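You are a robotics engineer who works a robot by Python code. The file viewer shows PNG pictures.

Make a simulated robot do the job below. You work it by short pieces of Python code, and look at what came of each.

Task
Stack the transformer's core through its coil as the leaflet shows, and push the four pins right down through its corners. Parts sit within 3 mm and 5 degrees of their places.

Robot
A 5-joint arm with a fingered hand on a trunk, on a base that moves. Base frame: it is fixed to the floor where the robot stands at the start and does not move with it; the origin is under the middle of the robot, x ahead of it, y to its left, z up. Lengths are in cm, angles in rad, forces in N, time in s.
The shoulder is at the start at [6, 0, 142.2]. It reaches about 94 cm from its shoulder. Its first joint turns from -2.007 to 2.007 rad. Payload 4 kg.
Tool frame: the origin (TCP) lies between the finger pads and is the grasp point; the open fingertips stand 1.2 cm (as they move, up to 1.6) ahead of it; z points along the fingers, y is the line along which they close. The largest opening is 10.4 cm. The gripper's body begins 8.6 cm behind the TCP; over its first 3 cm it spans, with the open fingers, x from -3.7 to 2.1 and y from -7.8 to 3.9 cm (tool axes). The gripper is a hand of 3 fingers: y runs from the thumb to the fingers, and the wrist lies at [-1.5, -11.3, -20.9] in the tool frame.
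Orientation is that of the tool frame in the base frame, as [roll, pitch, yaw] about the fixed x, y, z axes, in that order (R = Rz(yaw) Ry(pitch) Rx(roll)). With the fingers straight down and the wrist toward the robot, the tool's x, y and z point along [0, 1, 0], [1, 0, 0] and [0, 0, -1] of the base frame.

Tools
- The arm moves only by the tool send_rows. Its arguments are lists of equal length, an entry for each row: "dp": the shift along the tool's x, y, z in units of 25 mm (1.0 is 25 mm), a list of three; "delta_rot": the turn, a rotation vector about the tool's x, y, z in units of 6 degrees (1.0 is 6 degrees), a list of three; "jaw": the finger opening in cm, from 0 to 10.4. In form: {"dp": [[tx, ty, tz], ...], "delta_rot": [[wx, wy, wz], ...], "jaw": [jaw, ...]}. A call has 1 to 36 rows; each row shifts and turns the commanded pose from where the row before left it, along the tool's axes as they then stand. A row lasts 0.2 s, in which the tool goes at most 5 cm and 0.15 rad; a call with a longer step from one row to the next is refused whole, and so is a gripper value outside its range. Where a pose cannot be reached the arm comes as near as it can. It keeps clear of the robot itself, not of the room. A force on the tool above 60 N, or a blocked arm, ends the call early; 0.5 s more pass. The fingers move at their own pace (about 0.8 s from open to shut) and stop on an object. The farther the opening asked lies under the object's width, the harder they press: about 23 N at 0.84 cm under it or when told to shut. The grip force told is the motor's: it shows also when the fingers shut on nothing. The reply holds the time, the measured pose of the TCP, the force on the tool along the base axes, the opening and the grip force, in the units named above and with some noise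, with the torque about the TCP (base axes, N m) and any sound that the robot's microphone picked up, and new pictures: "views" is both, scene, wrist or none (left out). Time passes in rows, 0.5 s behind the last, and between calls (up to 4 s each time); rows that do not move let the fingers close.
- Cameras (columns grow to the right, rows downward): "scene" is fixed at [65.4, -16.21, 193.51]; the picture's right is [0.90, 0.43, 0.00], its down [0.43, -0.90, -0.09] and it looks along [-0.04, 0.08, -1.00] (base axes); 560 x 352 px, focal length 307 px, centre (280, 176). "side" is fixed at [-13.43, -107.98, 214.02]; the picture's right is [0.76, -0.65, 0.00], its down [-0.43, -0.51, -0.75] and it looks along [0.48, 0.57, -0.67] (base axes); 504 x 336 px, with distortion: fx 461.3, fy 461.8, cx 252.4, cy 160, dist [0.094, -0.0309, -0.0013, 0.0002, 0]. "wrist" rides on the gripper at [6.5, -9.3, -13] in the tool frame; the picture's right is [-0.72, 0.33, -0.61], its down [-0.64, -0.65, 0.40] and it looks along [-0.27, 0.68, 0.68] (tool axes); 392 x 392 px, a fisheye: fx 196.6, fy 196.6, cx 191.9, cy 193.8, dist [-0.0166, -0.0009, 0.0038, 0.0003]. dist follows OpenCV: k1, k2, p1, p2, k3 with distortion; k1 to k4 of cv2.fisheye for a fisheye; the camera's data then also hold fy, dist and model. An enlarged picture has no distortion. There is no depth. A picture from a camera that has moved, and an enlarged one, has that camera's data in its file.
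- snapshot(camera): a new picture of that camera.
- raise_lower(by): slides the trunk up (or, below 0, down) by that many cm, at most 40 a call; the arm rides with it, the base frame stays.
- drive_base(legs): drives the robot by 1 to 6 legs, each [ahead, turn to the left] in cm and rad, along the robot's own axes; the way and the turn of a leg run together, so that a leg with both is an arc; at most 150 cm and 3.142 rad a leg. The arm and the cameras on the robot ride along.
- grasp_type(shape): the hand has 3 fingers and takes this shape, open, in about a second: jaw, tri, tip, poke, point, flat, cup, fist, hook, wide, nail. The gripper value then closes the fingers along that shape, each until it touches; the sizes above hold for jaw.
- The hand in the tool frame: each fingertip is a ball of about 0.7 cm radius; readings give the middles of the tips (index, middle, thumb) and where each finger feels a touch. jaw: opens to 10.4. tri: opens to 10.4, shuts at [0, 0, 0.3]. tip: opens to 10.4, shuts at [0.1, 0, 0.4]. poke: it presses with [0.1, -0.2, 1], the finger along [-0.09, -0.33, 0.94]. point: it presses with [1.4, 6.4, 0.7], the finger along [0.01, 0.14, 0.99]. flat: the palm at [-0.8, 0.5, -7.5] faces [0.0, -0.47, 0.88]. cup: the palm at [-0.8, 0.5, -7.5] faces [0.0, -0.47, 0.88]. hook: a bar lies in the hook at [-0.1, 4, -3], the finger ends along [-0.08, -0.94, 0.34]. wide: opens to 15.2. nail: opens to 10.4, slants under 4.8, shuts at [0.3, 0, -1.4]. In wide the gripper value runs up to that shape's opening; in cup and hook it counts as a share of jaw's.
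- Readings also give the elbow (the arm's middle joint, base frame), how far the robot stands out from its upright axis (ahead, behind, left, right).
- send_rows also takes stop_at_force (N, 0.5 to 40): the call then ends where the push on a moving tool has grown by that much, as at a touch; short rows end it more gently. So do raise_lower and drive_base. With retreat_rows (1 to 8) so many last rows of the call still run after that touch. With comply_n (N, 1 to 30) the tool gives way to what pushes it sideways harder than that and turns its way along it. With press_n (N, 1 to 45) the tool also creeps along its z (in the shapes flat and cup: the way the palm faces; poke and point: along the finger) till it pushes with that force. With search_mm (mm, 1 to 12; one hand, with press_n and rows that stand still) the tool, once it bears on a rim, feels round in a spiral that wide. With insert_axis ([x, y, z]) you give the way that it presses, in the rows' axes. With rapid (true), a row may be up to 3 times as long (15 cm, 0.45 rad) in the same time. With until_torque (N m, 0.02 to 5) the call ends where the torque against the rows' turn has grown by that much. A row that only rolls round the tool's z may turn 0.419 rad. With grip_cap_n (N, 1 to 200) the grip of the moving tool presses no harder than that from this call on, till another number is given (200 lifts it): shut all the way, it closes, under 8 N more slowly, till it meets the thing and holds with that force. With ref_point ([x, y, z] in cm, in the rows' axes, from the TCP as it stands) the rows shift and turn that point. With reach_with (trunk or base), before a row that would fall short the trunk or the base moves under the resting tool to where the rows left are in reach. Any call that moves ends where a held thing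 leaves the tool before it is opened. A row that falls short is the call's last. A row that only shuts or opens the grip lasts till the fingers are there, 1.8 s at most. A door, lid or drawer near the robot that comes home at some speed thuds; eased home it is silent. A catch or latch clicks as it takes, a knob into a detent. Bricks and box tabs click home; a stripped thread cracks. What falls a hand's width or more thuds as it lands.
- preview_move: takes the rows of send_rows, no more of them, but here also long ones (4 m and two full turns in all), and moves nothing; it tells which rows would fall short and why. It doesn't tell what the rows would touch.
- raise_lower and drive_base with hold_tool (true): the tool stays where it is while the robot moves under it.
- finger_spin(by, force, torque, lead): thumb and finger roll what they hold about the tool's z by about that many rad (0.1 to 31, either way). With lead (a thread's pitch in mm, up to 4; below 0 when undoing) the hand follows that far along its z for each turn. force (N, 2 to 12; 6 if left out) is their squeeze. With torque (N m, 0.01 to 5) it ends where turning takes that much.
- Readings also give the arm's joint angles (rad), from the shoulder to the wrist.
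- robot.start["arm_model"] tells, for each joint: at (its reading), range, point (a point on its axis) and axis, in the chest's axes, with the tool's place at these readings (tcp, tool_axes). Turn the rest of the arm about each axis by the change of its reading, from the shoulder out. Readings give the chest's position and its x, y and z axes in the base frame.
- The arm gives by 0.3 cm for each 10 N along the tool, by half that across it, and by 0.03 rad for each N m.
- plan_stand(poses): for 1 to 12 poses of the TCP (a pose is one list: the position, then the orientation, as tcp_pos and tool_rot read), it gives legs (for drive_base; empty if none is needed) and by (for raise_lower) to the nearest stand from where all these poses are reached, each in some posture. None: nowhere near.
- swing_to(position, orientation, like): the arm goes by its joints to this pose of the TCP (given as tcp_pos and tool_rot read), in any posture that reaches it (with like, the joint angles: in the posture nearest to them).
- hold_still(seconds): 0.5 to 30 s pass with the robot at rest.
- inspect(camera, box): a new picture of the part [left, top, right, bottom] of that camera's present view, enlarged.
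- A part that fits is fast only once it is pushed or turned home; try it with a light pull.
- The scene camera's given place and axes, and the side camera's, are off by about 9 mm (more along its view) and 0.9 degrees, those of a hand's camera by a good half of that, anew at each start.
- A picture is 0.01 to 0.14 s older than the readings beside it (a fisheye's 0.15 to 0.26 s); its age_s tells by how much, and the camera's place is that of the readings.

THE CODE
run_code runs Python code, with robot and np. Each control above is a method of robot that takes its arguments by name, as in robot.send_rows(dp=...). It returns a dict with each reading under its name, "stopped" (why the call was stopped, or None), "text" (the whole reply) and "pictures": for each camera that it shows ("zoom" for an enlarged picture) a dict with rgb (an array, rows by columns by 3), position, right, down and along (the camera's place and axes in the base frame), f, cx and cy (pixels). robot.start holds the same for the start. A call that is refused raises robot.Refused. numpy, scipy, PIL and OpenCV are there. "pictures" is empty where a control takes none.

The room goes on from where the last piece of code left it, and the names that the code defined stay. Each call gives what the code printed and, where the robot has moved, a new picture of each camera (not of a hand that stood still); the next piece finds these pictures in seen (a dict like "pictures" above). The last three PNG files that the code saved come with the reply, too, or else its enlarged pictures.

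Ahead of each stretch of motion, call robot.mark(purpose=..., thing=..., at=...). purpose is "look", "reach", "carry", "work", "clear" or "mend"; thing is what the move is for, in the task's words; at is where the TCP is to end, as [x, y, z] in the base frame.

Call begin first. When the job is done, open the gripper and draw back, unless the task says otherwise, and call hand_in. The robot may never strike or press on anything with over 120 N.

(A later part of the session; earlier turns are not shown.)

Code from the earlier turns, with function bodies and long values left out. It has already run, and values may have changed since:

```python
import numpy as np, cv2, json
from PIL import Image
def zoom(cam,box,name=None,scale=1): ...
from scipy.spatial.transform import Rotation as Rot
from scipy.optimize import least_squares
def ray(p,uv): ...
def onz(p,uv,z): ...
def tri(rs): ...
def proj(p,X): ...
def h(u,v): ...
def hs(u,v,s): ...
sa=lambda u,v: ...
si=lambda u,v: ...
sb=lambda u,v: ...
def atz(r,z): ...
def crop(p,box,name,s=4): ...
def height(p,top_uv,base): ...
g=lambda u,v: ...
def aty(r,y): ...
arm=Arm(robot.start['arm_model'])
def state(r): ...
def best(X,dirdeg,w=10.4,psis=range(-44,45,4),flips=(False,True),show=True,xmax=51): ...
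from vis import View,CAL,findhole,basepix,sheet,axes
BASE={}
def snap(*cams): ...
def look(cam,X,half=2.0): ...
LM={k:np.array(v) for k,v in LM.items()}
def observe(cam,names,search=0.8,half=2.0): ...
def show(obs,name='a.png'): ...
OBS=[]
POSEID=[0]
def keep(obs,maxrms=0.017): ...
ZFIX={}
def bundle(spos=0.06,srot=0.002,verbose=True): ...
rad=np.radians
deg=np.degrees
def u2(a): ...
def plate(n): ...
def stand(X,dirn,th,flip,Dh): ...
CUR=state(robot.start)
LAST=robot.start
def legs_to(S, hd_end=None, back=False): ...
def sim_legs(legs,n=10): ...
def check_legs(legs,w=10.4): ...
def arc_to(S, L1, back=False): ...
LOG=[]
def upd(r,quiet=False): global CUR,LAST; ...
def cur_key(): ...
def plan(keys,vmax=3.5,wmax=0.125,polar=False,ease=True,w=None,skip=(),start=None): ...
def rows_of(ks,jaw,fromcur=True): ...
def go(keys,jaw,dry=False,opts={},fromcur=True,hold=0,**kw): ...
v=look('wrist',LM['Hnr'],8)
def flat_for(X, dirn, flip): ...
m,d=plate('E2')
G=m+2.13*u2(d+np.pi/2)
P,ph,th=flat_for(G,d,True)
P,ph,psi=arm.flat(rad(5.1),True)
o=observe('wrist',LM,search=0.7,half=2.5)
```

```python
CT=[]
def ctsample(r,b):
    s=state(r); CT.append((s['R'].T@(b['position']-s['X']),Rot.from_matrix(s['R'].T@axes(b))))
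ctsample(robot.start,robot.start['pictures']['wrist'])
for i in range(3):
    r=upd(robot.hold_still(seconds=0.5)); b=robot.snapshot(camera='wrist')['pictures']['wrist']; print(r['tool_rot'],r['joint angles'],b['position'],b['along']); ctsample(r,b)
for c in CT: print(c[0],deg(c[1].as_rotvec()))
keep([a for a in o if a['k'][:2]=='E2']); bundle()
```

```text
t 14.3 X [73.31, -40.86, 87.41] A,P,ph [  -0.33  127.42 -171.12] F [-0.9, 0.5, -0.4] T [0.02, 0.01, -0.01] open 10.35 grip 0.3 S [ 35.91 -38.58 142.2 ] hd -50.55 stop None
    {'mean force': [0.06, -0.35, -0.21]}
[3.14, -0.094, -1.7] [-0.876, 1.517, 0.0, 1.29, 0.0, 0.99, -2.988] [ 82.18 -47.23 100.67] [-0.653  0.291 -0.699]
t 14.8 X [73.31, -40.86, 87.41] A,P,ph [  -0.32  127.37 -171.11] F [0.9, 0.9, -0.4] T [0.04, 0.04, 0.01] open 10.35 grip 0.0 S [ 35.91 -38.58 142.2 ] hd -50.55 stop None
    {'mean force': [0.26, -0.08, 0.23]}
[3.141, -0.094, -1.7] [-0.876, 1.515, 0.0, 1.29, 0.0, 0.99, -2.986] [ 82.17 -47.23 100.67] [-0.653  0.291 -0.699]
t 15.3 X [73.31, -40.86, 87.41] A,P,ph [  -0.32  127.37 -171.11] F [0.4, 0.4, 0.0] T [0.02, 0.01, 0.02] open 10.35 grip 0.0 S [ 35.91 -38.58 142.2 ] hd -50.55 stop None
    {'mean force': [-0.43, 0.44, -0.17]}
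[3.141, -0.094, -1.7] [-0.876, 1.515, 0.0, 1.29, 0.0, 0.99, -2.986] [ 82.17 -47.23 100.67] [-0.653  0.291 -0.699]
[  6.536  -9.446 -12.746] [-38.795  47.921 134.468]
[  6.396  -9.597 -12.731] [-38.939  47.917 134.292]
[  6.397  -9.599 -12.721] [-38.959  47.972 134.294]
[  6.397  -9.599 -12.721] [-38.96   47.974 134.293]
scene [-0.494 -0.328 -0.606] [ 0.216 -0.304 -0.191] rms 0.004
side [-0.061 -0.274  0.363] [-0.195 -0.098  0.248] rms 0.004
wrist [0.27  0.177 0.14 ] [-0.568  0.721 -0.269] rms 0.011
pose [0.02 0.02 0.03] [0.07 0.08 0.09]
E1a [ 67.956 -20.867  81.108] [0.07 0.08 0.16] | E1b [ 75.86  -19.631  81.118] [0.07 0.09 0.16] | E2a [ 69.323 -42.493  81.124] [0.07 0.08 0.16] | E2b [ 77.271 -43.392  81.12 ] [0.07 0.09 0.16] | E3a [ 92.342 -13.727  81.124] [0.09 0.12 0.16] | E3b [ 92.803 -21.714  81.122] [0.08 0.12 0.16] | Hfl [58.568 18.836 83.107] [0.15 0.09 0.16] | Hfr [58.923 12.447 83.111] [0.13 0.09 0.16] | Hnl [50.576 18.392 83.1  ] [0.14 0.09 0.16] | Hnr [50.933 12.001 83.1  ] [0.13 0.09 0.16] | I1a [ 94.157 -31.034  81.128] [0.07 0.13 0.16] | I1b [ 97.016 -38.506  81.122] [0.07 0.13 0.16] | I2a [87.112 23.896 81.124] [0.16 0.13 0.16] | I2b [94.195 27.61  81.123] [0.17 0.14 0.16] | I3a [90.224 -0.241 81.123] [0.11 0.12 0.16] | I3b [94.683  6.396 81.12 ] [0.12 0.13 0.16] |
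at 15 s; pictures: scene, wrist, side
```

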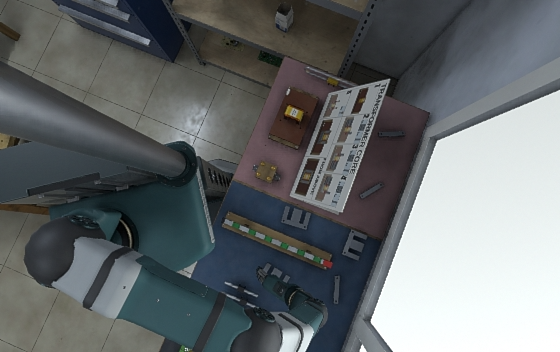

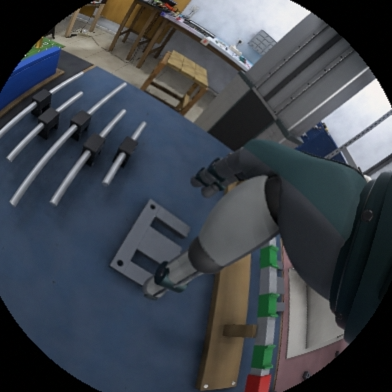

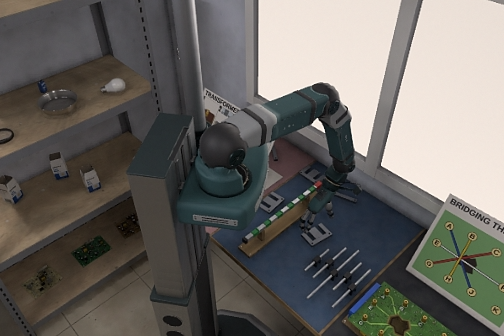

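```python
CT=[CT[0],CT[-1]]; CPOS=np.array([6.5,-9.3,-13.])
def ctrot(): return Rot.concatenate([c[1] for c in CT]).mean().as_matrix()
def upd(r,quiet=False):
    global CUR,LAST
    LAST=r; CUR=state(r); LOG.append(r['text']); snap('wrist'); b=BASE['wrist']
    CUR['Xr']=CUR['X']; CUR['R']=axes(b)@ctrot().T; CUR['X']=b['position']-CUR['R']@CPOS
    if not quiet:
        A,P,ph=arm.ang(CUR['R'],CUR['hd']-CUR['q'][0])
        print('t',r['time'],'X',CUR['X'].round(2),'A,P,ph',deg([A,P,ph]).round(2),'F',r['wrist_force'],'open',r['opening'],'grip',r['grasp_force'],'S',CUR['S'].round(1),'hd',deg(CUR['hd']).round(1),'stop',r['stopped'])
        known={'stopped','text','pictures','time','tcp_pos','tool_rot','wrist_force','wrist_torque','opening','grasp_force','shape','fingertips','joint angles','elbow','trunk travel left (down, up)','robot x, y, heading','stands out','chest position','chest axes',"joints allow a turn about the tool's z of"}
        ex={k:v for k,v in r.items() if k not in known}
        if ex: print('   ',ex)
    return r
def rest(t=0.8,quiet=False):
    r=upd(robot.hold_still(seconds=t),quiet)
    s=state(r)
    if np.linalg.norm(s['X']-rest.last)>3: ctsample(r,BASE['wrist']); rest.last=s['X']
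    return r
rest.last=CUR['X']
upd(LAST)
OBS[:]=[a for a in OBS if a['pid']!=POSEID[0]]
o=observe('wrist',['E2a','E2b'],search=0.7,half=2.5); keep(o); bundle(spos=0.05,srot=0.0015)
from PIL import ImageDraw
def tips(): return CUR['X']+np.array(LAST['fingertips'])@CUR['R'].T
def overlay(v,name,s=2.5,pts=(),balls=(),lines=()):
    im=Image.fromarray(v.rgb); im=im.resize((int(im.width*s),int(im.height*s)),Image.BICUBIC); d=ImageDraw.Draw(im); o,R=v.pose()
    f=lambda X:(v.proj(np.array(X))+.5)*s
    for X in pts: u=f(X); d.line([u[0]-4,u[1],u[0]+4,u[1]],fill='red'); d.line([u[0],u[1]-4,u[0],u[1]+4],fill='red')
    for X in balls:
        n=(X-o)/np.linalg.norm(X-o); e1=np.cross(n,[1,0.3,0]); e1/=np.linalg.norm(e1); e2=np.cross(n,e1); a=np.linspace(0,2*np.pi,40)
        d.line([tuple(u) for u in f(X+0.7*(np.cos(a)[:,None]*e1+np.sin(a)[:,None]*e2))],fill='lime')
    for Ln in lines: d.line([tuple(u) for u in f(Ln)],fill='cyan')
    im.save(name)
EOUT=np.array([[-4.8,-.8],[4.8,-.8],[4.8,5.6],[3.2,5.6],[3.2,.8],[1.6,.8],[1.6,5.6],[-1.6,5.6],[-1.6,.8],[-3.2,.8],[-3.2,5.6],[-4.8,5.6],[-4.8,-.8]])
IOUT=np.array([[-4.8,-.8],[4.8,-.8],[4.8,.8],[-4.8,.8],[-4.8,-.8]])
def outline(O,m,d,dz=0): return m+O[:,:1]*u2(d)+O[:,1:]*u2(d+np.pi/2)+[0,0,dz]
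m,d=plate('E2')
v=look('wrist',m+[0,2,2],9); overlay(v,'a.png',balls=tips(),lines=[outline(EOUT,m,d),outline(EOUT,m,d,-0.85)])
snap('scene','side'); v=look('side',m+[0,2,3],8); overlay(v,'b.png',2,balls=tips(),lines=[outline(EOUT,m,d),outline(EOUT,m,d,-0.85)])
v=look('scene',m+[0,2,3],8); overlay(v,'c.png',2,balls=tips(),lines=[outline(EOUT,m,d)])
```

```text
t 15.3 X [ 73.6  -40.81  87.14] A,P,ph [  -0.39  127.41 -171.25] F [0.4, 0.4, 0.0] open 10.35 grip 0.0 S [ 35.9 -38.6 142.2] hd -50.6 stop None
    {'mean force': [-0.43, 0.44, -0.17]}
scene [-0.496 -0.243 -0.528] [ 0.197 -0.31  -0.189] rms 0.002
side [ 0.033 -0.153  0.335] [-0.198 -0.096  0.249] rms 0.004
wrist [0.231 0.298 0.212] [-0.544  0.741 -0.337] rms 0.006
pose [0.02 0.03 0.03] [0.06 0.05 0.04]
E1a [ 67.993 -20.979  80.981] [0.06 0.07 0.14] | E1b [ 75.899 -19.743  80.991] [0.06 0.08 0.14] | E2a [ 69.363 -42.609  80.994] [0.06 0.07 0.14] | E2b [ 77.306 -43.522  80.998] [0.06 0.08 0.14] | E3a [ 92.387 -13.838  80.997] [0.08 0.11 0.14] | E3b [ 92.849 -21.827  80.996] [0.07 0.11 0.14] | Hfl [58.601 18.734 82.984] [0.14 0.08 0.14] | Hfr [58.956 12.344 82.987] [0.13 0.08 0.14] | Hnl [50.607 18.29  82.976] [0.14 0.09 0.14] | Hnr [50.964 11.899 82.976] [0.12 0.09 0.14] | I1a [ 94.204 -31.152  81.001] [0.06 0.11 0.14] | I1b [ 97.064 -38.625  80.996] [0.07 0.12 0.14] | I2a [87.154 23.796 80.996] [0.16 0.12 0.14] | I2b [94.237 27.51  80.993] [0.17 0.13 0.14] | I3a [90.268 -0.347 80.995] [0.1  0.11 0.14] | I3b [94.727  6.291 80.991] [0.12 0.12 0.14] |
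at 15 s; pictures: a.png, b.png, c.png
```

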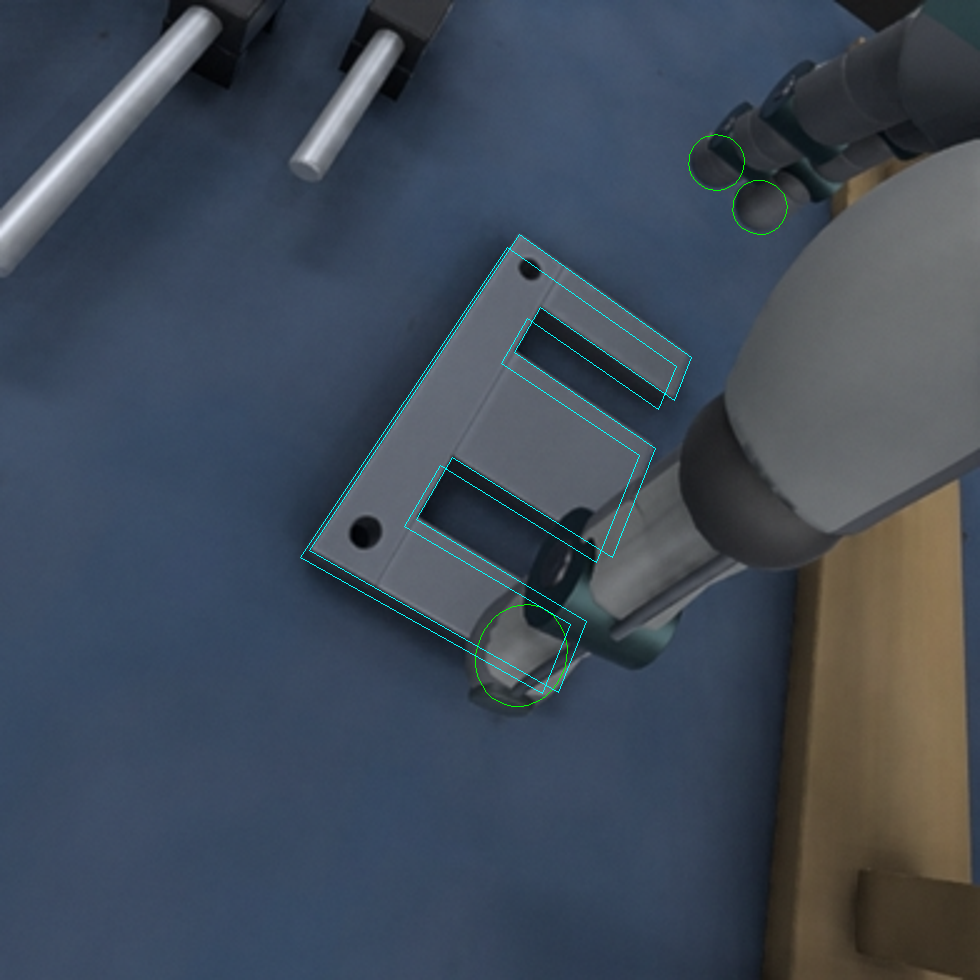

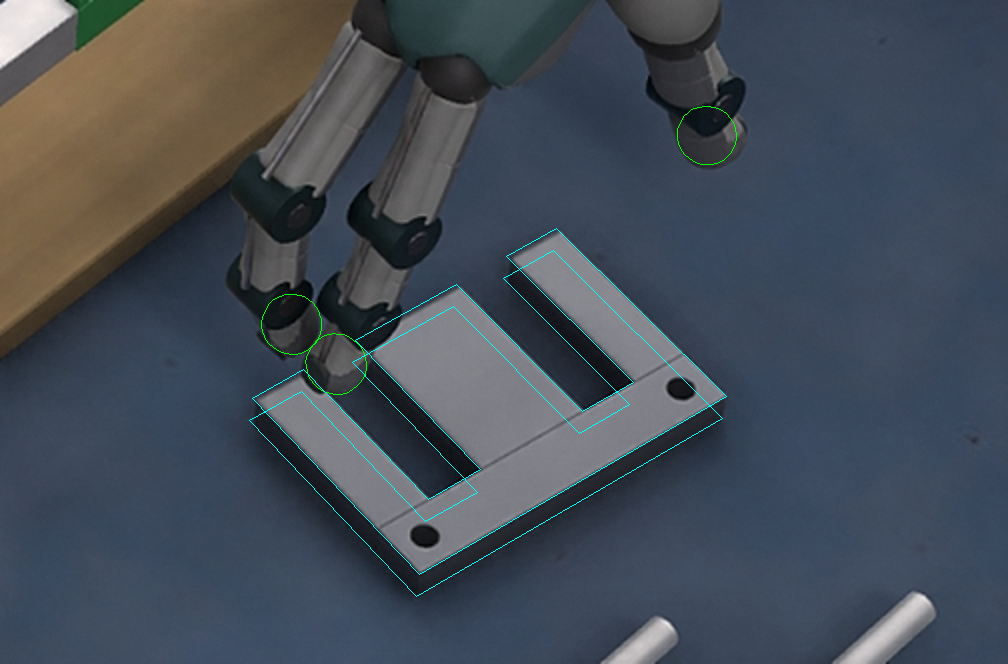

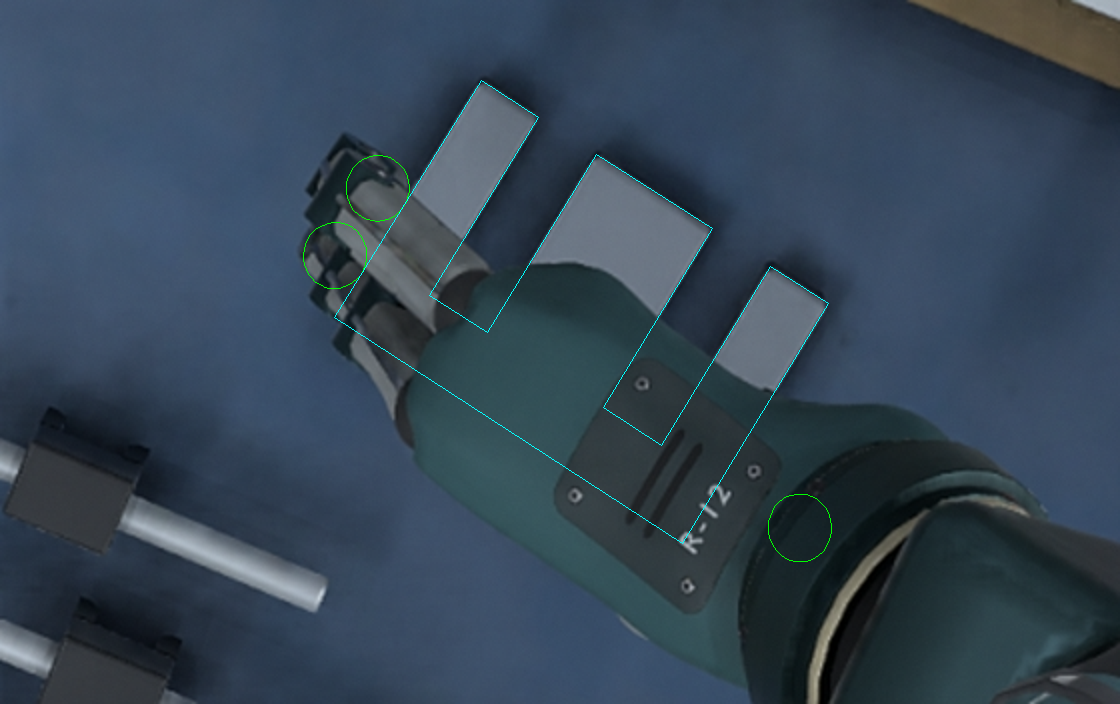

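```python
def line(X1,P,ph,jaw,slow=0.6,step=0.1,vmax=1.0,opts={},extra=0.0):
    # straight move that ends with short rows
    X0,P0,ph0=cur_key(); X1=np.array(X1,float); L=np.linalg.norm(X1-X0); u=(X1-X0)/L
    s=[L]; st=step
    while s[-1]>1e-6:
        if L-s[-1]>=slow-1e-6: st=min(st*2,vmax)
        s.append(max(s[-1]-st,0))
    s=np.array(s[::-1]); fr=np.clip(s/max(L-slow,0.5*L),0,1)
    ks=[arm.ik(X0+u*a,P0+(P-P0)*b,ph0+(ph-ph0)*b,CUR['S'],CUR['hd']) for a,b in zip(s,fr)]
    assert all(k['ok'] for k in ks[1:])
    r=upd(robot.send_rows(**rows_of(ks,jaw),**opts)); print('   miss',(CUR['X']-X1).round(2),deg(Rot.from_matrix(CUR['R']@ks[-1]['R'].T).as_rotvec()).round(2)); return r
m,d=plate('E2'); G=m+2.13*u2(d+np.pi/2); G[2]=81.1
Pk,phk=P+rad(0.6),ph
robot.mark(purpose='reach',thing='E plate for layer 1',at=G.tolist())
line(G,Pk,phk,10.4,slow=0.8,opts=dict(stop_at_force=2.5))
rest(); print(tips())
v=look('wrist',m+[0,2,0],8); overlay(v,'a.png',balls=tips(),lines=[outline(EOUT,m,d)])
snap('scene','side'); v=look('side',m+[0,2,1],6); overlay(v,'b.png',2)
```

```text
t 19.7 X [ 73.66 -40.86  81.37] A,P,ph [  -0.49  127.68 -171.77] F [0.3, -0.3, 0.6] open 10.35 grip 0.0 S [ 35.9 -38.6 142.2] hd -50.6 stop stopped in row 15: the force on the tool changed by as much as was asked; the commanded pose now lies on the row's line, as far along as the tool got
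    {'touch': [None, [-1.53, 6.28, 1.09], None], 'stopped in row 15': "the force on the tool changed by as much as was asked; the commanded pose now lies on the row's line, as far along as the tool got"}
   miss [0.08 0.09 0.27] [ 0.12 -0.22  0.19]
t 20.5 X [ 73.65 -40.84  81.37] A,P,ph [  -0.46  127.67 -171.76] F [-0.4, -0.2, 0.0] open 10.35 grip 0.0 S [ 35.9 -38.6 142.2] hd -50.6 stop None
    {'mean force': [0.16, -0.31, 0.36], 'touch': [None, [-1.4, 6.19, 1.11], None]}
[[ 67.759 -40.743  81.216]
 [ 67.973 -39.082  80.968]
 [ 79.554 -41.507  81.158]]
at 20 s; pictures: scene, wrist, side, a.png, b.png
```

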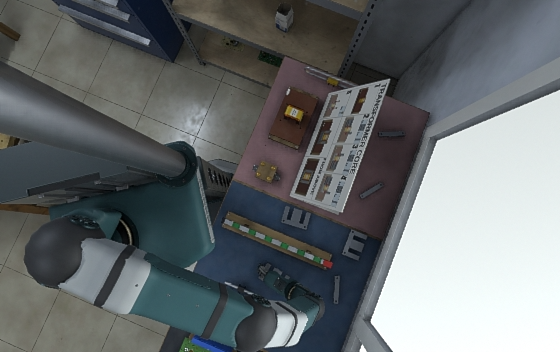

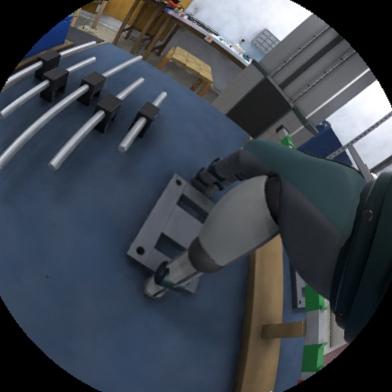

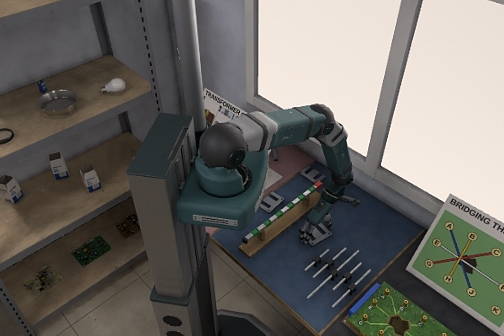

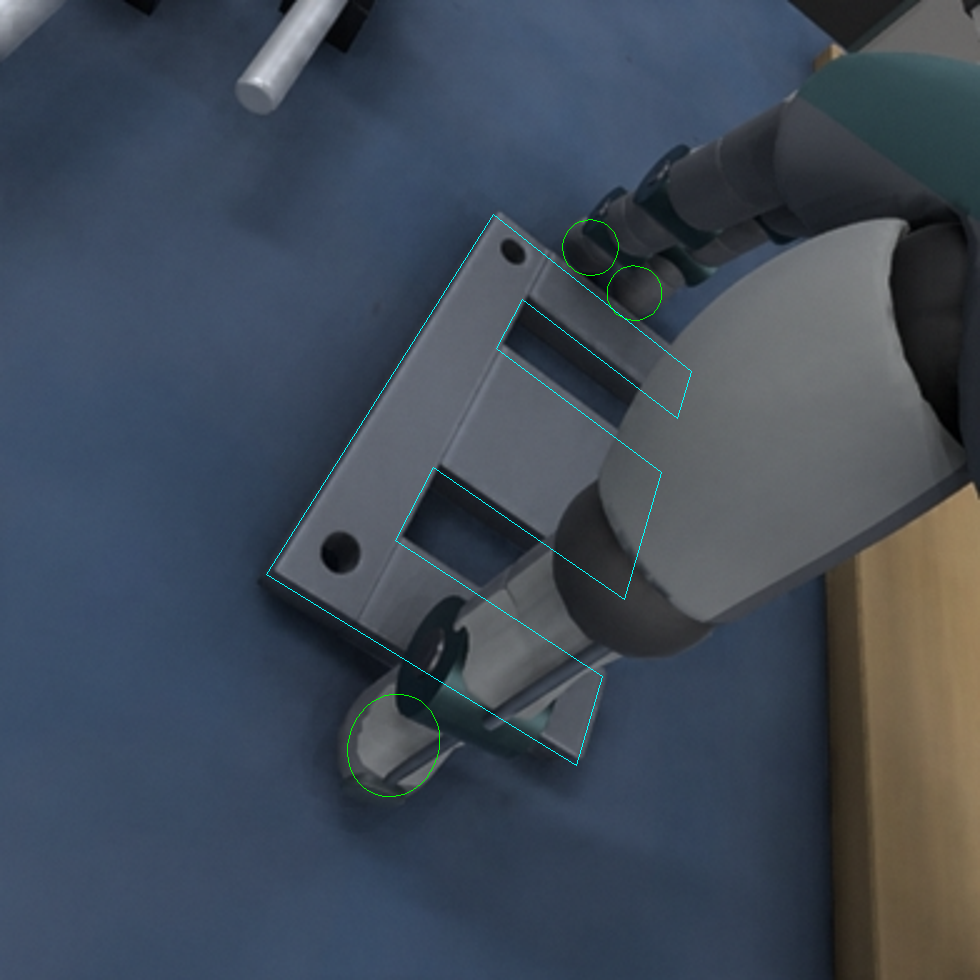

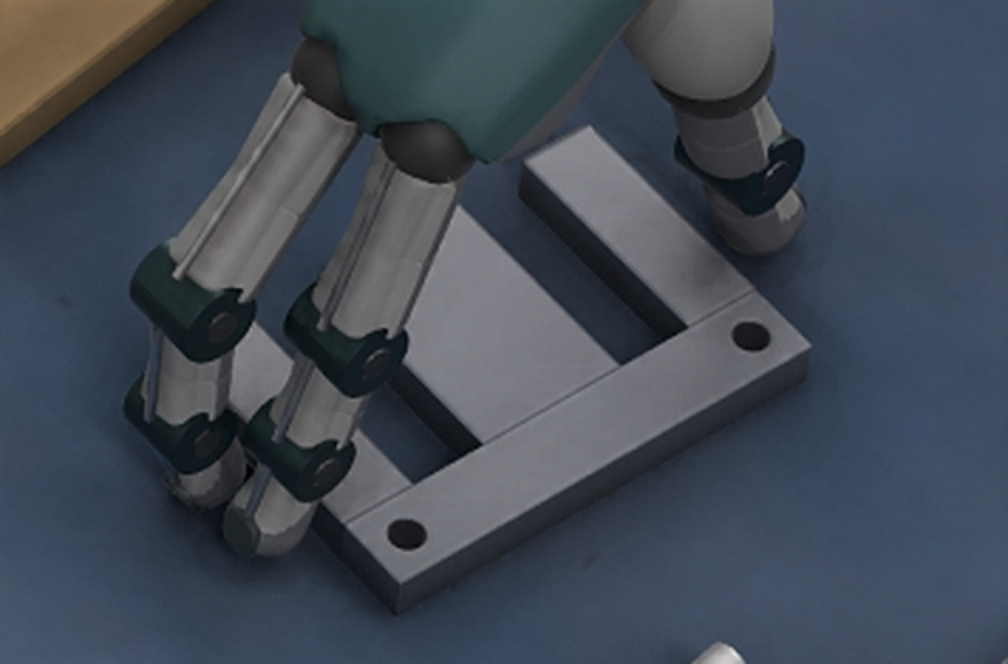

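```python
o=observe('wrist',['E2a','E2b'],search=0.5,half=2.5); keep(o); ZFIX['E2a']=81.0; bundle(spos=0.05,srot=0.0015)
X0,P0,ph0=cur_key()
robot.mark(purpose='reach',thing='E plate for layer 1',at=(X0+[0,0,-0.14]).tolist())
go([(X0+[-0.03,0,-0.14],P0+rad(0.75),ph0+rad(0.1))],10.4,hold=1)
def grip(j,n=1,**kw): return upd(robot.send_rows(dp=[[0,0,0]]*n,delta_rot=[[0,0,0]]*n,jaw=[j]*n,**kw))
grip(8.5,2); rest(); print(LAST['fingertips']); print(tips())
m,d=plate('E2')
v=look('wrist',m+[0,2,0],8); overlay(v,'a.png',balls=tips(),lines=[outline(EOUT,m,d)])
snap('scene','side'); v=look('side',m+[0,2,1],6); overlay(v,'b.png',2)
```

```text
scene [-0.506 -0.223 -0.512] [ 0.201 -0.31  -0.151] rms 0.003
side [-0.046 -0.142  0.355] [-0.199 -0.068  0.271] rms 0.004
wrist [0.177 0.302 0.241] [-0.565  0.76  -0.3  ] rms 0.008
pose [0.03 0.04 0.02 0.06] [0.06 0.07 0.03 0.05]
E1a [ 67.979 -20.996  80.98 ] [0.06 0.05 0.04] | E1b [ 75.885 -19.766  80.992] [0.06 0.06 0.04] | E2a [ 69.332 -42.624  81.003] [0.05 0.05 0.04] | E2b [ 77.276 -43.539  81.001] [0.05 0.06 0.04] | E3a [ 92.372 -13.872  81.   ] [0.08 0.09 0.05] | E3b [ 92.827 -21.861  81.002] [0.07 0.09 0.05] | Hfl [58.614 18.718 82.981] [0.13 0.08 0.07] | Hfr [58.965 12.329 82.985] [0.12 0.08 0.06] | Hnl [50.621 18.28  82.973] [0.13 0.08 0.07] | Hnr [50.974 11.889 82.973] [0.12 0.08 0.07] | I1a [ 94.177 -31.184  81.006] [0.06 0.09 0.05] | I1b [ 97.031 -38.658  80.999] [0.06 0.1  0.05] | I2a [87.164 23.757 81.001] [0.15 0.11 0.05] | I2b [94.249 27.465 81.001] [0.15 0.12 0.05] | I3a [90.262 -0.383 80.999] [0.1  0.1  0.05] | I3b [94.725  6.251 80.997] [0.11 0.1  0.05] | 
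{'n': 1, 'ok': True, 'clear': (6.8, 'rods'), 'zmin': np.float64(81.23), 'Dmax': np.float64(64.2), 'q': array([-0.88,  1.73,  0.  ,  1.02,  0.  ,  1.06, -3.  ])}
t 21.0 X [ 73.5  -40.82  81.34] A,P,ph [  -0.55  128.43 -171.98] F [0.0, 0.8, -0.3] open 10.35 grip 0.0 S [ 35.9 -38.6 142.2] hd -50.6 stop None
    {'touch': [None, [-1.56, 6.16, 1.21], None]}
   miss [-0.12  0.01  0.11] [0.19 0.   0.06]
t 22.1 X [ 73.61 -40.87  81.08] A,P,ph [  -0.48  128.32 -171.94] F [-0.8, 0.2, 2.0] open 9.19 grip 20.9 S [ 35.9 -38.6 142.2] hd -50.6 stop None
    {'mean force': [-0.8, 0.06, 0.83], 'touch': [[0.64, 4.86, 0.44], [-1.2, 5.03, 0.59], [0.04, -4.8, 0.13]]}
t 22.9 X [ 73.63 -40.88  81.09] A,P,ph [  -0.51  128.27 -171.96] F [0.1, 1.1, 2.8] open 9.19 grip 18.6 S [ 35.9 -38.6 142.2] hd -50.6 stop None
    {'mean force': [-0.81, -0.16, 1.76], 'touch': [[0.56, 4.86, 0.49], [-1.26, 5.13, 0.72], [-0.01, -4.83, 0.22]]}
[[0.63, 5.22, 0.38], [-1.12, 5.37, 0.44], [0.04, -5.36, 0.31]]
[[ 68.366 -40.908  80.855]
 [ 68.422 -39.164  80.646]
 [ 78.939 -41.593  80.69 ]]
at 23 s; pictures: scene, wrist, side, a.png, b.png
```

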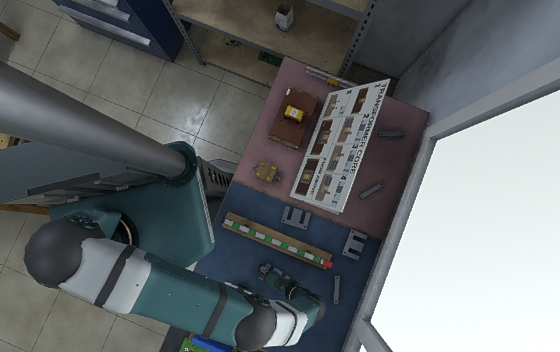

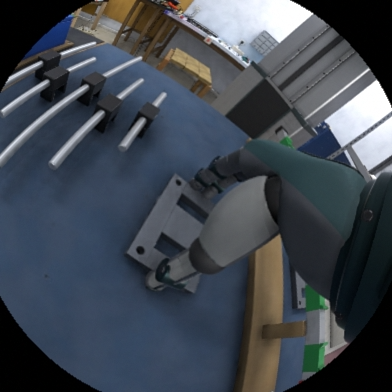

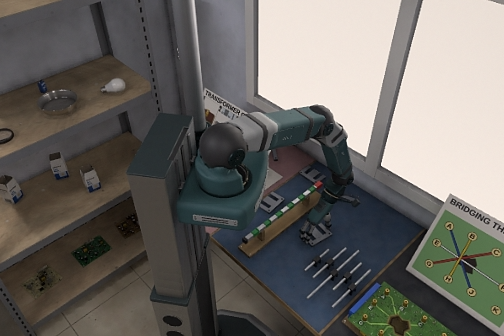

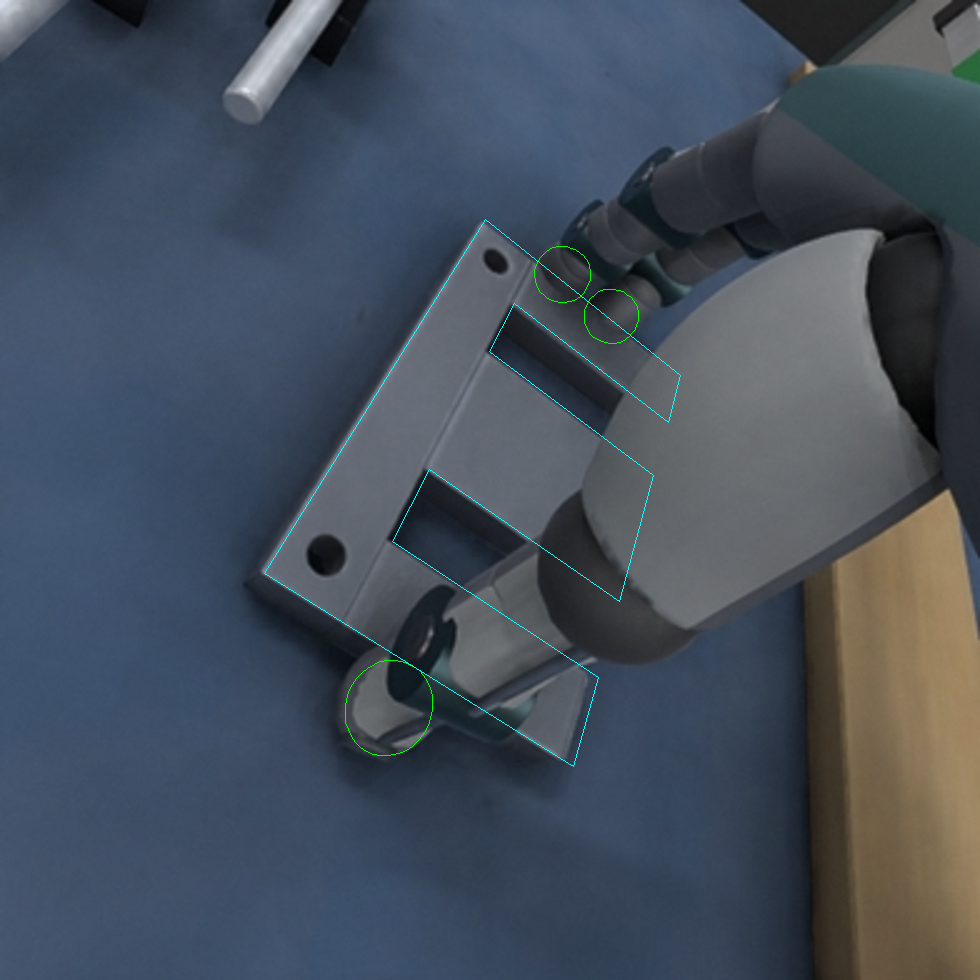

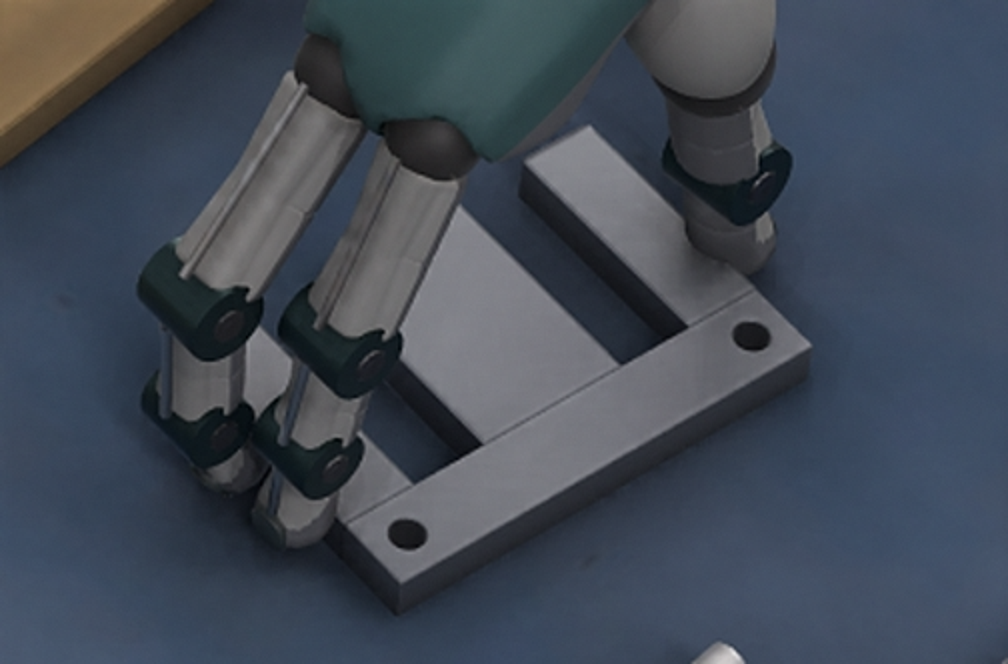

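```python
open('/workdir/fit.py','w').write('''
import numpy as np
from scipy.spatial.transform import Rotation as Rot
from scipy.optimize import least_squares
from scipy.ndimage import map_coordinates, gaussian_filter
import vis
def edges_of(kind):
    if kind=='E':
        L=[((-4.8,-.8),(4.8,-.8)),((4.8,-.8),(4.8,5.3)),((3.2,5.3),(3.2,.8)),((3.2,.8),(1.6,.8)),((1.6,.8),(1.6,5.3)),((-1.6,5.3),(-1.6,.8)),((-1.6,.8),(-3.2,.8)),((-3.2,.8),(-3.2,5.3)),((-4.8,5.3),(-4.8,-.8))]
    else: L=[((-4.8,-.8),(4.8,-.8)),((4.8,-.8),(4.8,.8)),((4.8,.8),(-4.8,.8)),((-4.8,.8),(-4.8,-.8))]
    P=[];T=[]
    for a,b in L:
        a=np.array([*a,0.]);b=np.array([*b,0.]);l=np.linalg.norm(b-a)
        for t in np.linspace(0.15,l-0.15,int(l/0.2)): P.append(a+(b-a)*t/l);T.append((b-a)/l)
    for cx in (-4,4):
        for a in np.linspace(0,2*np.pi,24,endpoint=False): P.append([cx+0.34*np.cos(a),0.34*np.sin(a),0]);T.append([np.sin(a),-np.cos(a),0])
    return np.array(P),np.array(T)
def fitplate(views,kind,m,R,sig=(1,1,1,.2,.2,.2),ranges=(0.2,0.1,0.06),occl=None):
    # m,R: middle between the holes on the top face, and axes; fits the top face's edges in the views
    P,T=edges_of(kind);N=np.cross(T,[0,0,1]);x=np.zeros(6);sig=np.array(sig,float)
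    G=[gaussian_filter(v.rgb.astype(float),(0.7,0.7,0)) for v in views]
    def W(x,Q): return m+x[:3]+Q@(Rot.from_rotvec(x[3:]).as_matrix()@R).T
    for rg in ranges:
        M=[]
        for v,g in zip(views,G):
            t=np.linspace(-rg,rg,41);Q=P[:,None]+N[:,None]*t[None,:,None];pr=0
            for dt in (-.06,0,.06):
                uv=v.proj(W(x,Q+T[:,None]*dt));pr=pr+np.stack([map_coordinates(g[...,c],[uv[...,1],uv[...,0]],order=1,cval=np.nan) for c in range(3)],-1)/3
            gr=np.linalg.norm(np.gradient(pr,axis=1),axis=2);good=~np.isnan(gr).any(1);gr=np.nan_to_num(gr)
            j=gr.argmax(1);w=np.maximum(gr-0.7*gr.max(1,keepdims=True),0)*(np.abs(t[None]-t[j][:,None])<0.05)+1e-12;te=(w*t).sum(1)/w.sum(1)
            u0=v.proj(W(x,P));u1=v.proj(W(x,P+T*0.05));tt=u1-u0;nn=np.stack([tt[:,1],-tt[:,0]],1);nn/=np.linalg.norm(nn,axis=1)[:,None]
            pp=np.abs(((v.proj(W(x,P+N*0.1))-u0)*nn).sum(1))*10
            good&=(j>1)&(j<39)&(gr.max(1)/(t[1]-t[0])/pp>3.0)
            if occl is not None:
                o,_=v.pose();Xw=W(x,P);d=Xw-o;L=np.linalg.norm(d,axis=1);d/=L[:,None];c=occl[:,:3]-o;s=d@c.T
                good&=~((np.sqrt(np.maximum((c**2).sum(1)[None]-s**2,0))<occl[:,3][None])&(s<L[:,None])).any(1)
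            M.append((v,good,v.proj(W(x,P+N*te[:,None])),nn))
        def f(x): return np.concatenate([(((v.proj(W(x,P))-u)*nn).sum(1))[gd]/0.5 for v,gd,u,nn in M]+[x/sig])
        s=least_squares(f,x,loss='cauchy',f_scale=1.5);x=s.x
    sd=np.sqrt(np.diag(np.linalg.pinv(s.jac.T@s.jac)))
    inl=int((np.abs(s.fun[:-6])<1.5).sum())
    return m+x[:3],Rot.from_rotvec(x[3:]).as_matrix()@R,dict(dx=x[:3].round(3),drot=np.degrees(x[3:]).round(2),n=len(s.fun)-6,inl=inl,sd=np.r_[sd[:3],np.degrees(sd[3:])].round(2))
''')
from fit import fitplate
def out3(O,m,R,dz=0): return m+np.c_[O,np.full(len(O),dz)]@R.T
def eul(R): return deg(Rot.from_matrix(R).as_euler('xyz')).round(2)
v=look('wrist',m+[0,2,0],6.5); mm,RR,inf=fitplate([v],'E',m,Rz(d)); print(inf,mm,eul(RR))
def hold_set(mm,RR):
    global HELD; HELD=(CUR['R'].T@(mm-CUR['X']),CUR['R'].T@RR)
def held(): return CUR['X']+CUR['R']@HELD[0],CUR['R']@HELD[1]
hold_set(mm,RR)
X0,P0,ph0=cur_key(); ph0=max(ph0,rad(-171.8))
robot.mark(purpose='carry',thing='E plate for layer 1',at=(X0+[0,0,6]).tolist())
go([(X0+[0,0,6],P0,ph0)],8.5,vmax=1.2); rest(); print(LAST['fingertips'])
mm,RR=held(); v=look('wrist',mm+RR[:,1]*2,6.5); mm,RR,inf=fitplate([v],'E',mm,RR); print(inf,mm,eul(RR)); hold_set(mm,RR)
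overlay(v,'a.png',lines=[out3(EOUT,mm,RR)])
snap('scene','side'); v=look('side',mm+RR[:,1]*2,6); overlay(v,'b.png',2,lines=[out3(EOUT,mm,RR)])
```

```text
{'dx': array([-0.077, -0.028, -0.205]), 'drot': array([-0.06,  0.5 , -0.01]), 'n': 213, 'inl': 208, 'sd': array([0.02, 0.01, 0.03, 0.17, 0.19, 0.05])} [ 73.227 -43.109  80.797] [-0.11  0.49 -6.58]
{'n': 7, 'ok': True, 'clear': (6.9, 'rods'), 'zmin': np.float64(81.09), 'Dmax': np.float64(64.2), 'q': array([-0.87,  1.54,  0.  ,  1.25,  0.  ,  1.02, -3.  ])}
t 24.7 X [ 73.48 -40.7   87.21] A,P,ph [  -0.43  128.36 -171.86] F [0.2, -0.2, -3.5] open 9.2 grip 18.6 S [ 35.9 -38.6 142.2] hd -50.6 stop None
    {'touch': [[0.58, 4.78, 0.42], [-1.13, 4.8, 0.35], [0.02, -4.85, 0.13]]}
   miss [-0.15  0.19  0.12] [0.04 0.09 0.07]
t 25.5 X [ 73.46 -40.7   87.18] A,P,ph [  -0.43  128.42 -171.85] F [0.6, 0.2, -3.9] open 9.2 grip 18.5 S [ 35.9 -38.6 142.2] hd -50.6 stop None
    {'mean force': [-0.03, 0.23, -3.63], 'touch': [[0.53, 4.8, 0.35], [-1.11, 4.8, 0.4], [0.03, -4.85, 0.15]]}
[[0.63, 5.22, 0.38], [-1.12, 5.37, 0.44], [0.04, -5.36, 0.31]]
{'dx': array([-0.018,  0.028, -0.083]), 'drot': array([-0.99,  0.89,  0.1 ]), 'n': 215, 'inl': 198, 'sd': array([0.02, 0.01, 0.04, 0.22, 0.21, 0.06])} [ 73.035 -42.896  86.813] [-1.28  1.4  -6.51]
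at 26 s; pictures: scene, wrist, side, a.png, b.png
```

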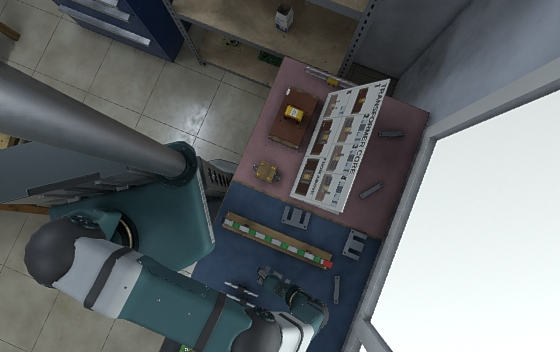

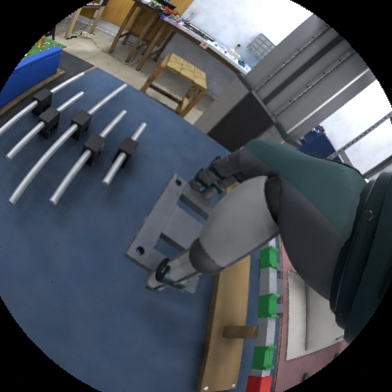

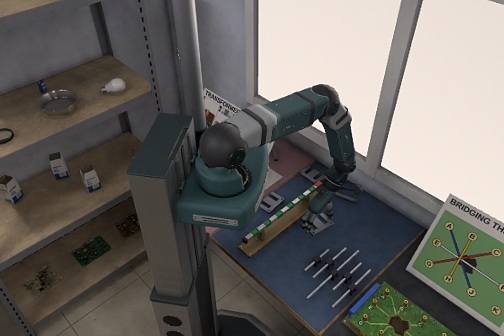

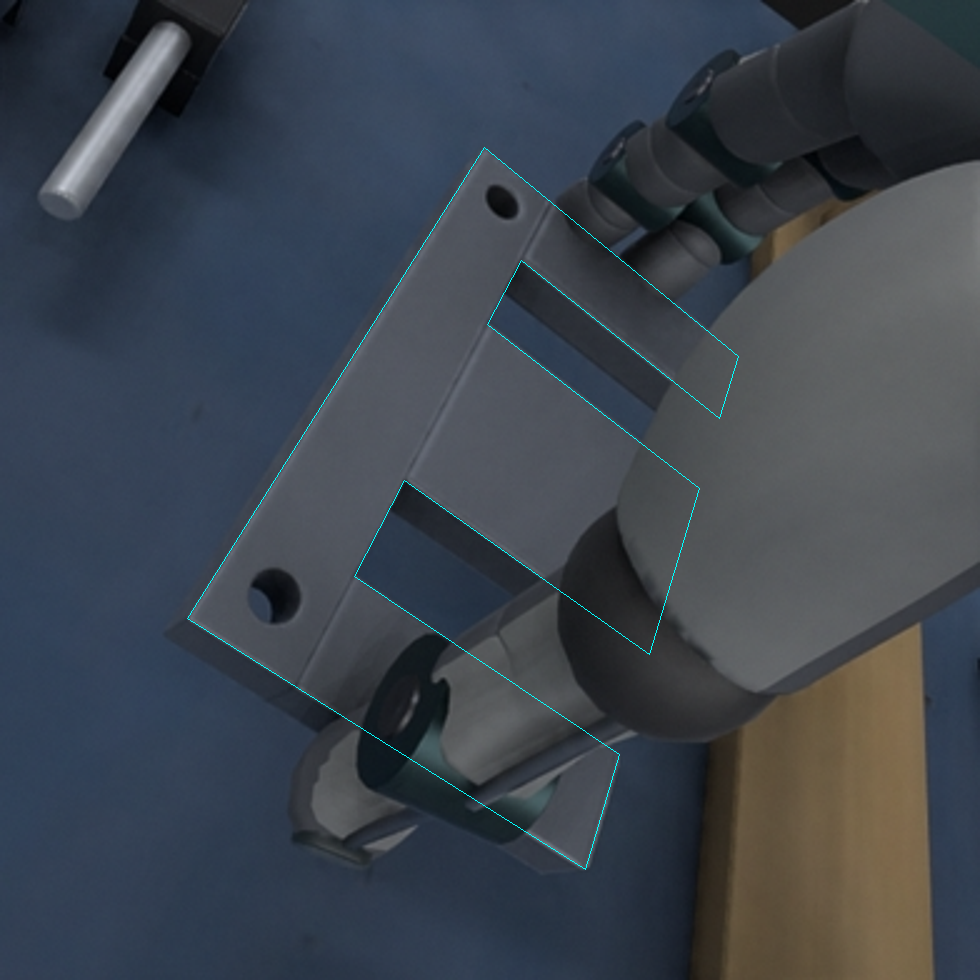

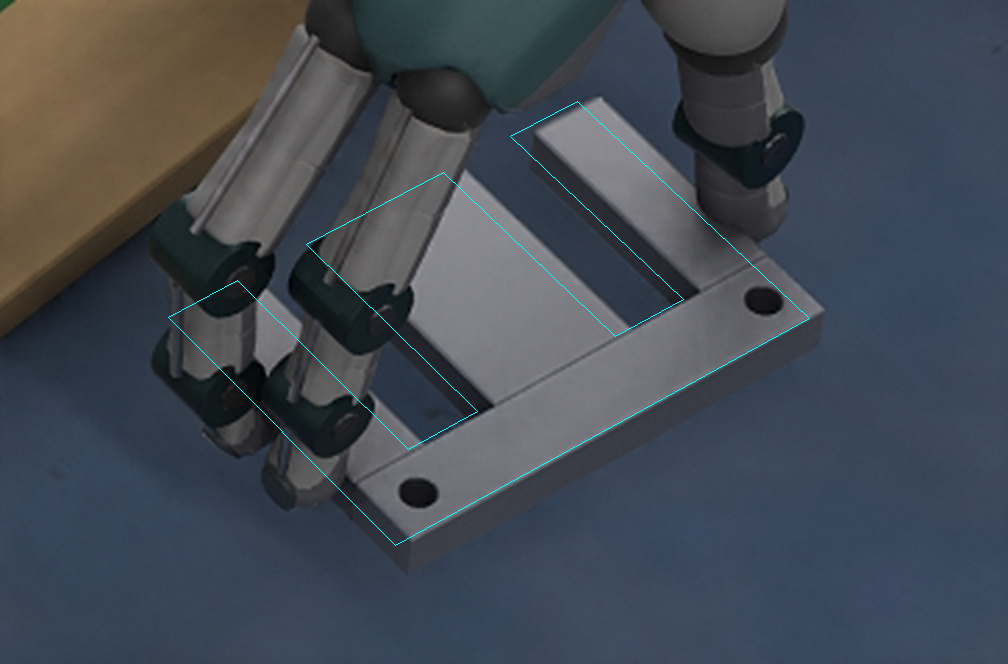

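```python
src=open('/workdir/fit.py').read()
src=src.replace("x=np.zeros(6);sig=np.array(sig,float)","x=np.zeros(8);sig=np.array([*sig,0.03,0.03],float);H=np.zeros(len(P));H[-48:]=1;P0=P-N*(INSET*(1-H))[:,None]*1.0;P=P0")
src=src.replace("def f(x): return np.concatenate([(((v.proj(W(x,P))-u)*nn)","def f(x): return np.concatenate([(((v.proj(W(x,P-N*(x[6]*(1-H)+x[7]*H)[:,None]))-u)*nn)")
src=src.replace("x[3:]","x[3:6]").replace("sd[3:]","sd[3:6]").replace("[:-6]","[:-8]").replace("len(s.fun)-6","len(s.fun)-8,ins=x[6:].round(3)").replace("import vis","import vis\nINSET=0.0")
open('/workdir/fit.py','w').write(src)
import importlib, fit; importlib.reload(fit); fitplate=fit.fitplate
mm,RR=held(); vw=look('wrist',mm+RR[:,1]*2,6.5); vs=look('side',mm+RR[:,1]*2,6); vc=look('scene',mm+RR[:,1]*2,6)
for nm,vv in (('w',[vw]),('ws',[vw,vs]),('wsc',[vw,vs,vc])):
    a,b,inf=fitplate(vv,'E',mm,RR,ranges=(0.35,0.2,0.1,0.06)); print(nm,a,eul(b),inf)
for sx in (-4,4):
    X=a+b[:,0]*sx; rs=[]
    for c in ('wrist','side','scene'):
        v=look(c,X,2); f=findhole(v,X,search=0.5)
        if f and f['rms']<0.02: rs.append(v.ray(f['uv'])); print(c,f['r'].round(3),f['rms'].round(3),(f['C']-X).round(2))
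    print(X,tri(rs))
overlay(vw,'a.png',lines=[out3(EOUT,a,b),out3(EOUT,a,b,-0.85)]); overlay(vs,'b.png',2,lines=[out3(EOUT,a,b),out3(EOUT,a,b,-0.85)])
```

```text
w [ 73.074 -42.915  86.888] [-1.62  0.97 -6.59] {'dx': array([ 0.039, -0.019,  0.075]), 'drot': array([-0.38, -0.39, -0.08]), 'n': 210, 'ins': array([ 0.003, -0.003]), 'inl': 191, 'sd': array([0.02, 0.01, 0.04, 0.17, 0.21, 0.06])}
ws [ 72.992 -42.879  86.731] [-0.82  1.76 -6.33] {'dx': array([-0.043,  0.017, -0.082]), 'drot': array([0.5 , 0.3 , 0.16]), 'n': 308, 'ins': array([-0.001,  0.001]), 'inl': 259, 'sd': array([0.  , 0.  , 0.01, 0.14, 0.07, 0.04])}
wsc [ 73.04  -42.906  86.811] [-0.93  1.18 -6.47] {'dx': array([ 0.005, -0.01 , -0.002]), 'drot': array([ 0.32, -0.26,  0.03]), 'n': 355, 'ins': array([-0.007, -0.001]), 'inl': 274, 'sd': array([0.  , 0.  , 0.01, 0.14, 0.06, 0.04])}
wrist 0.339 0.009 [-0.03  0.01  0.  ]
side 0.342 0.005 [ 0.28 -0.1   0.  ]
[ 69.066 -42.455  86.893] (array([ 69.244, -42.575,  87.071]), [0.0652189264683315, 0.06521892646830267])
wrist 0.356 0.009 [-0.   -0.01  0.  ]
side 0.342 0.006 [ 0.34 -0.09  0.  ]
[ 77.014 -43.357  86.728] (array([ 77.152, -43.511,  87.019]), [0.0727868375267293, 0.0727868375267457])
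at 26 s; pictures: a.png, b.png
```

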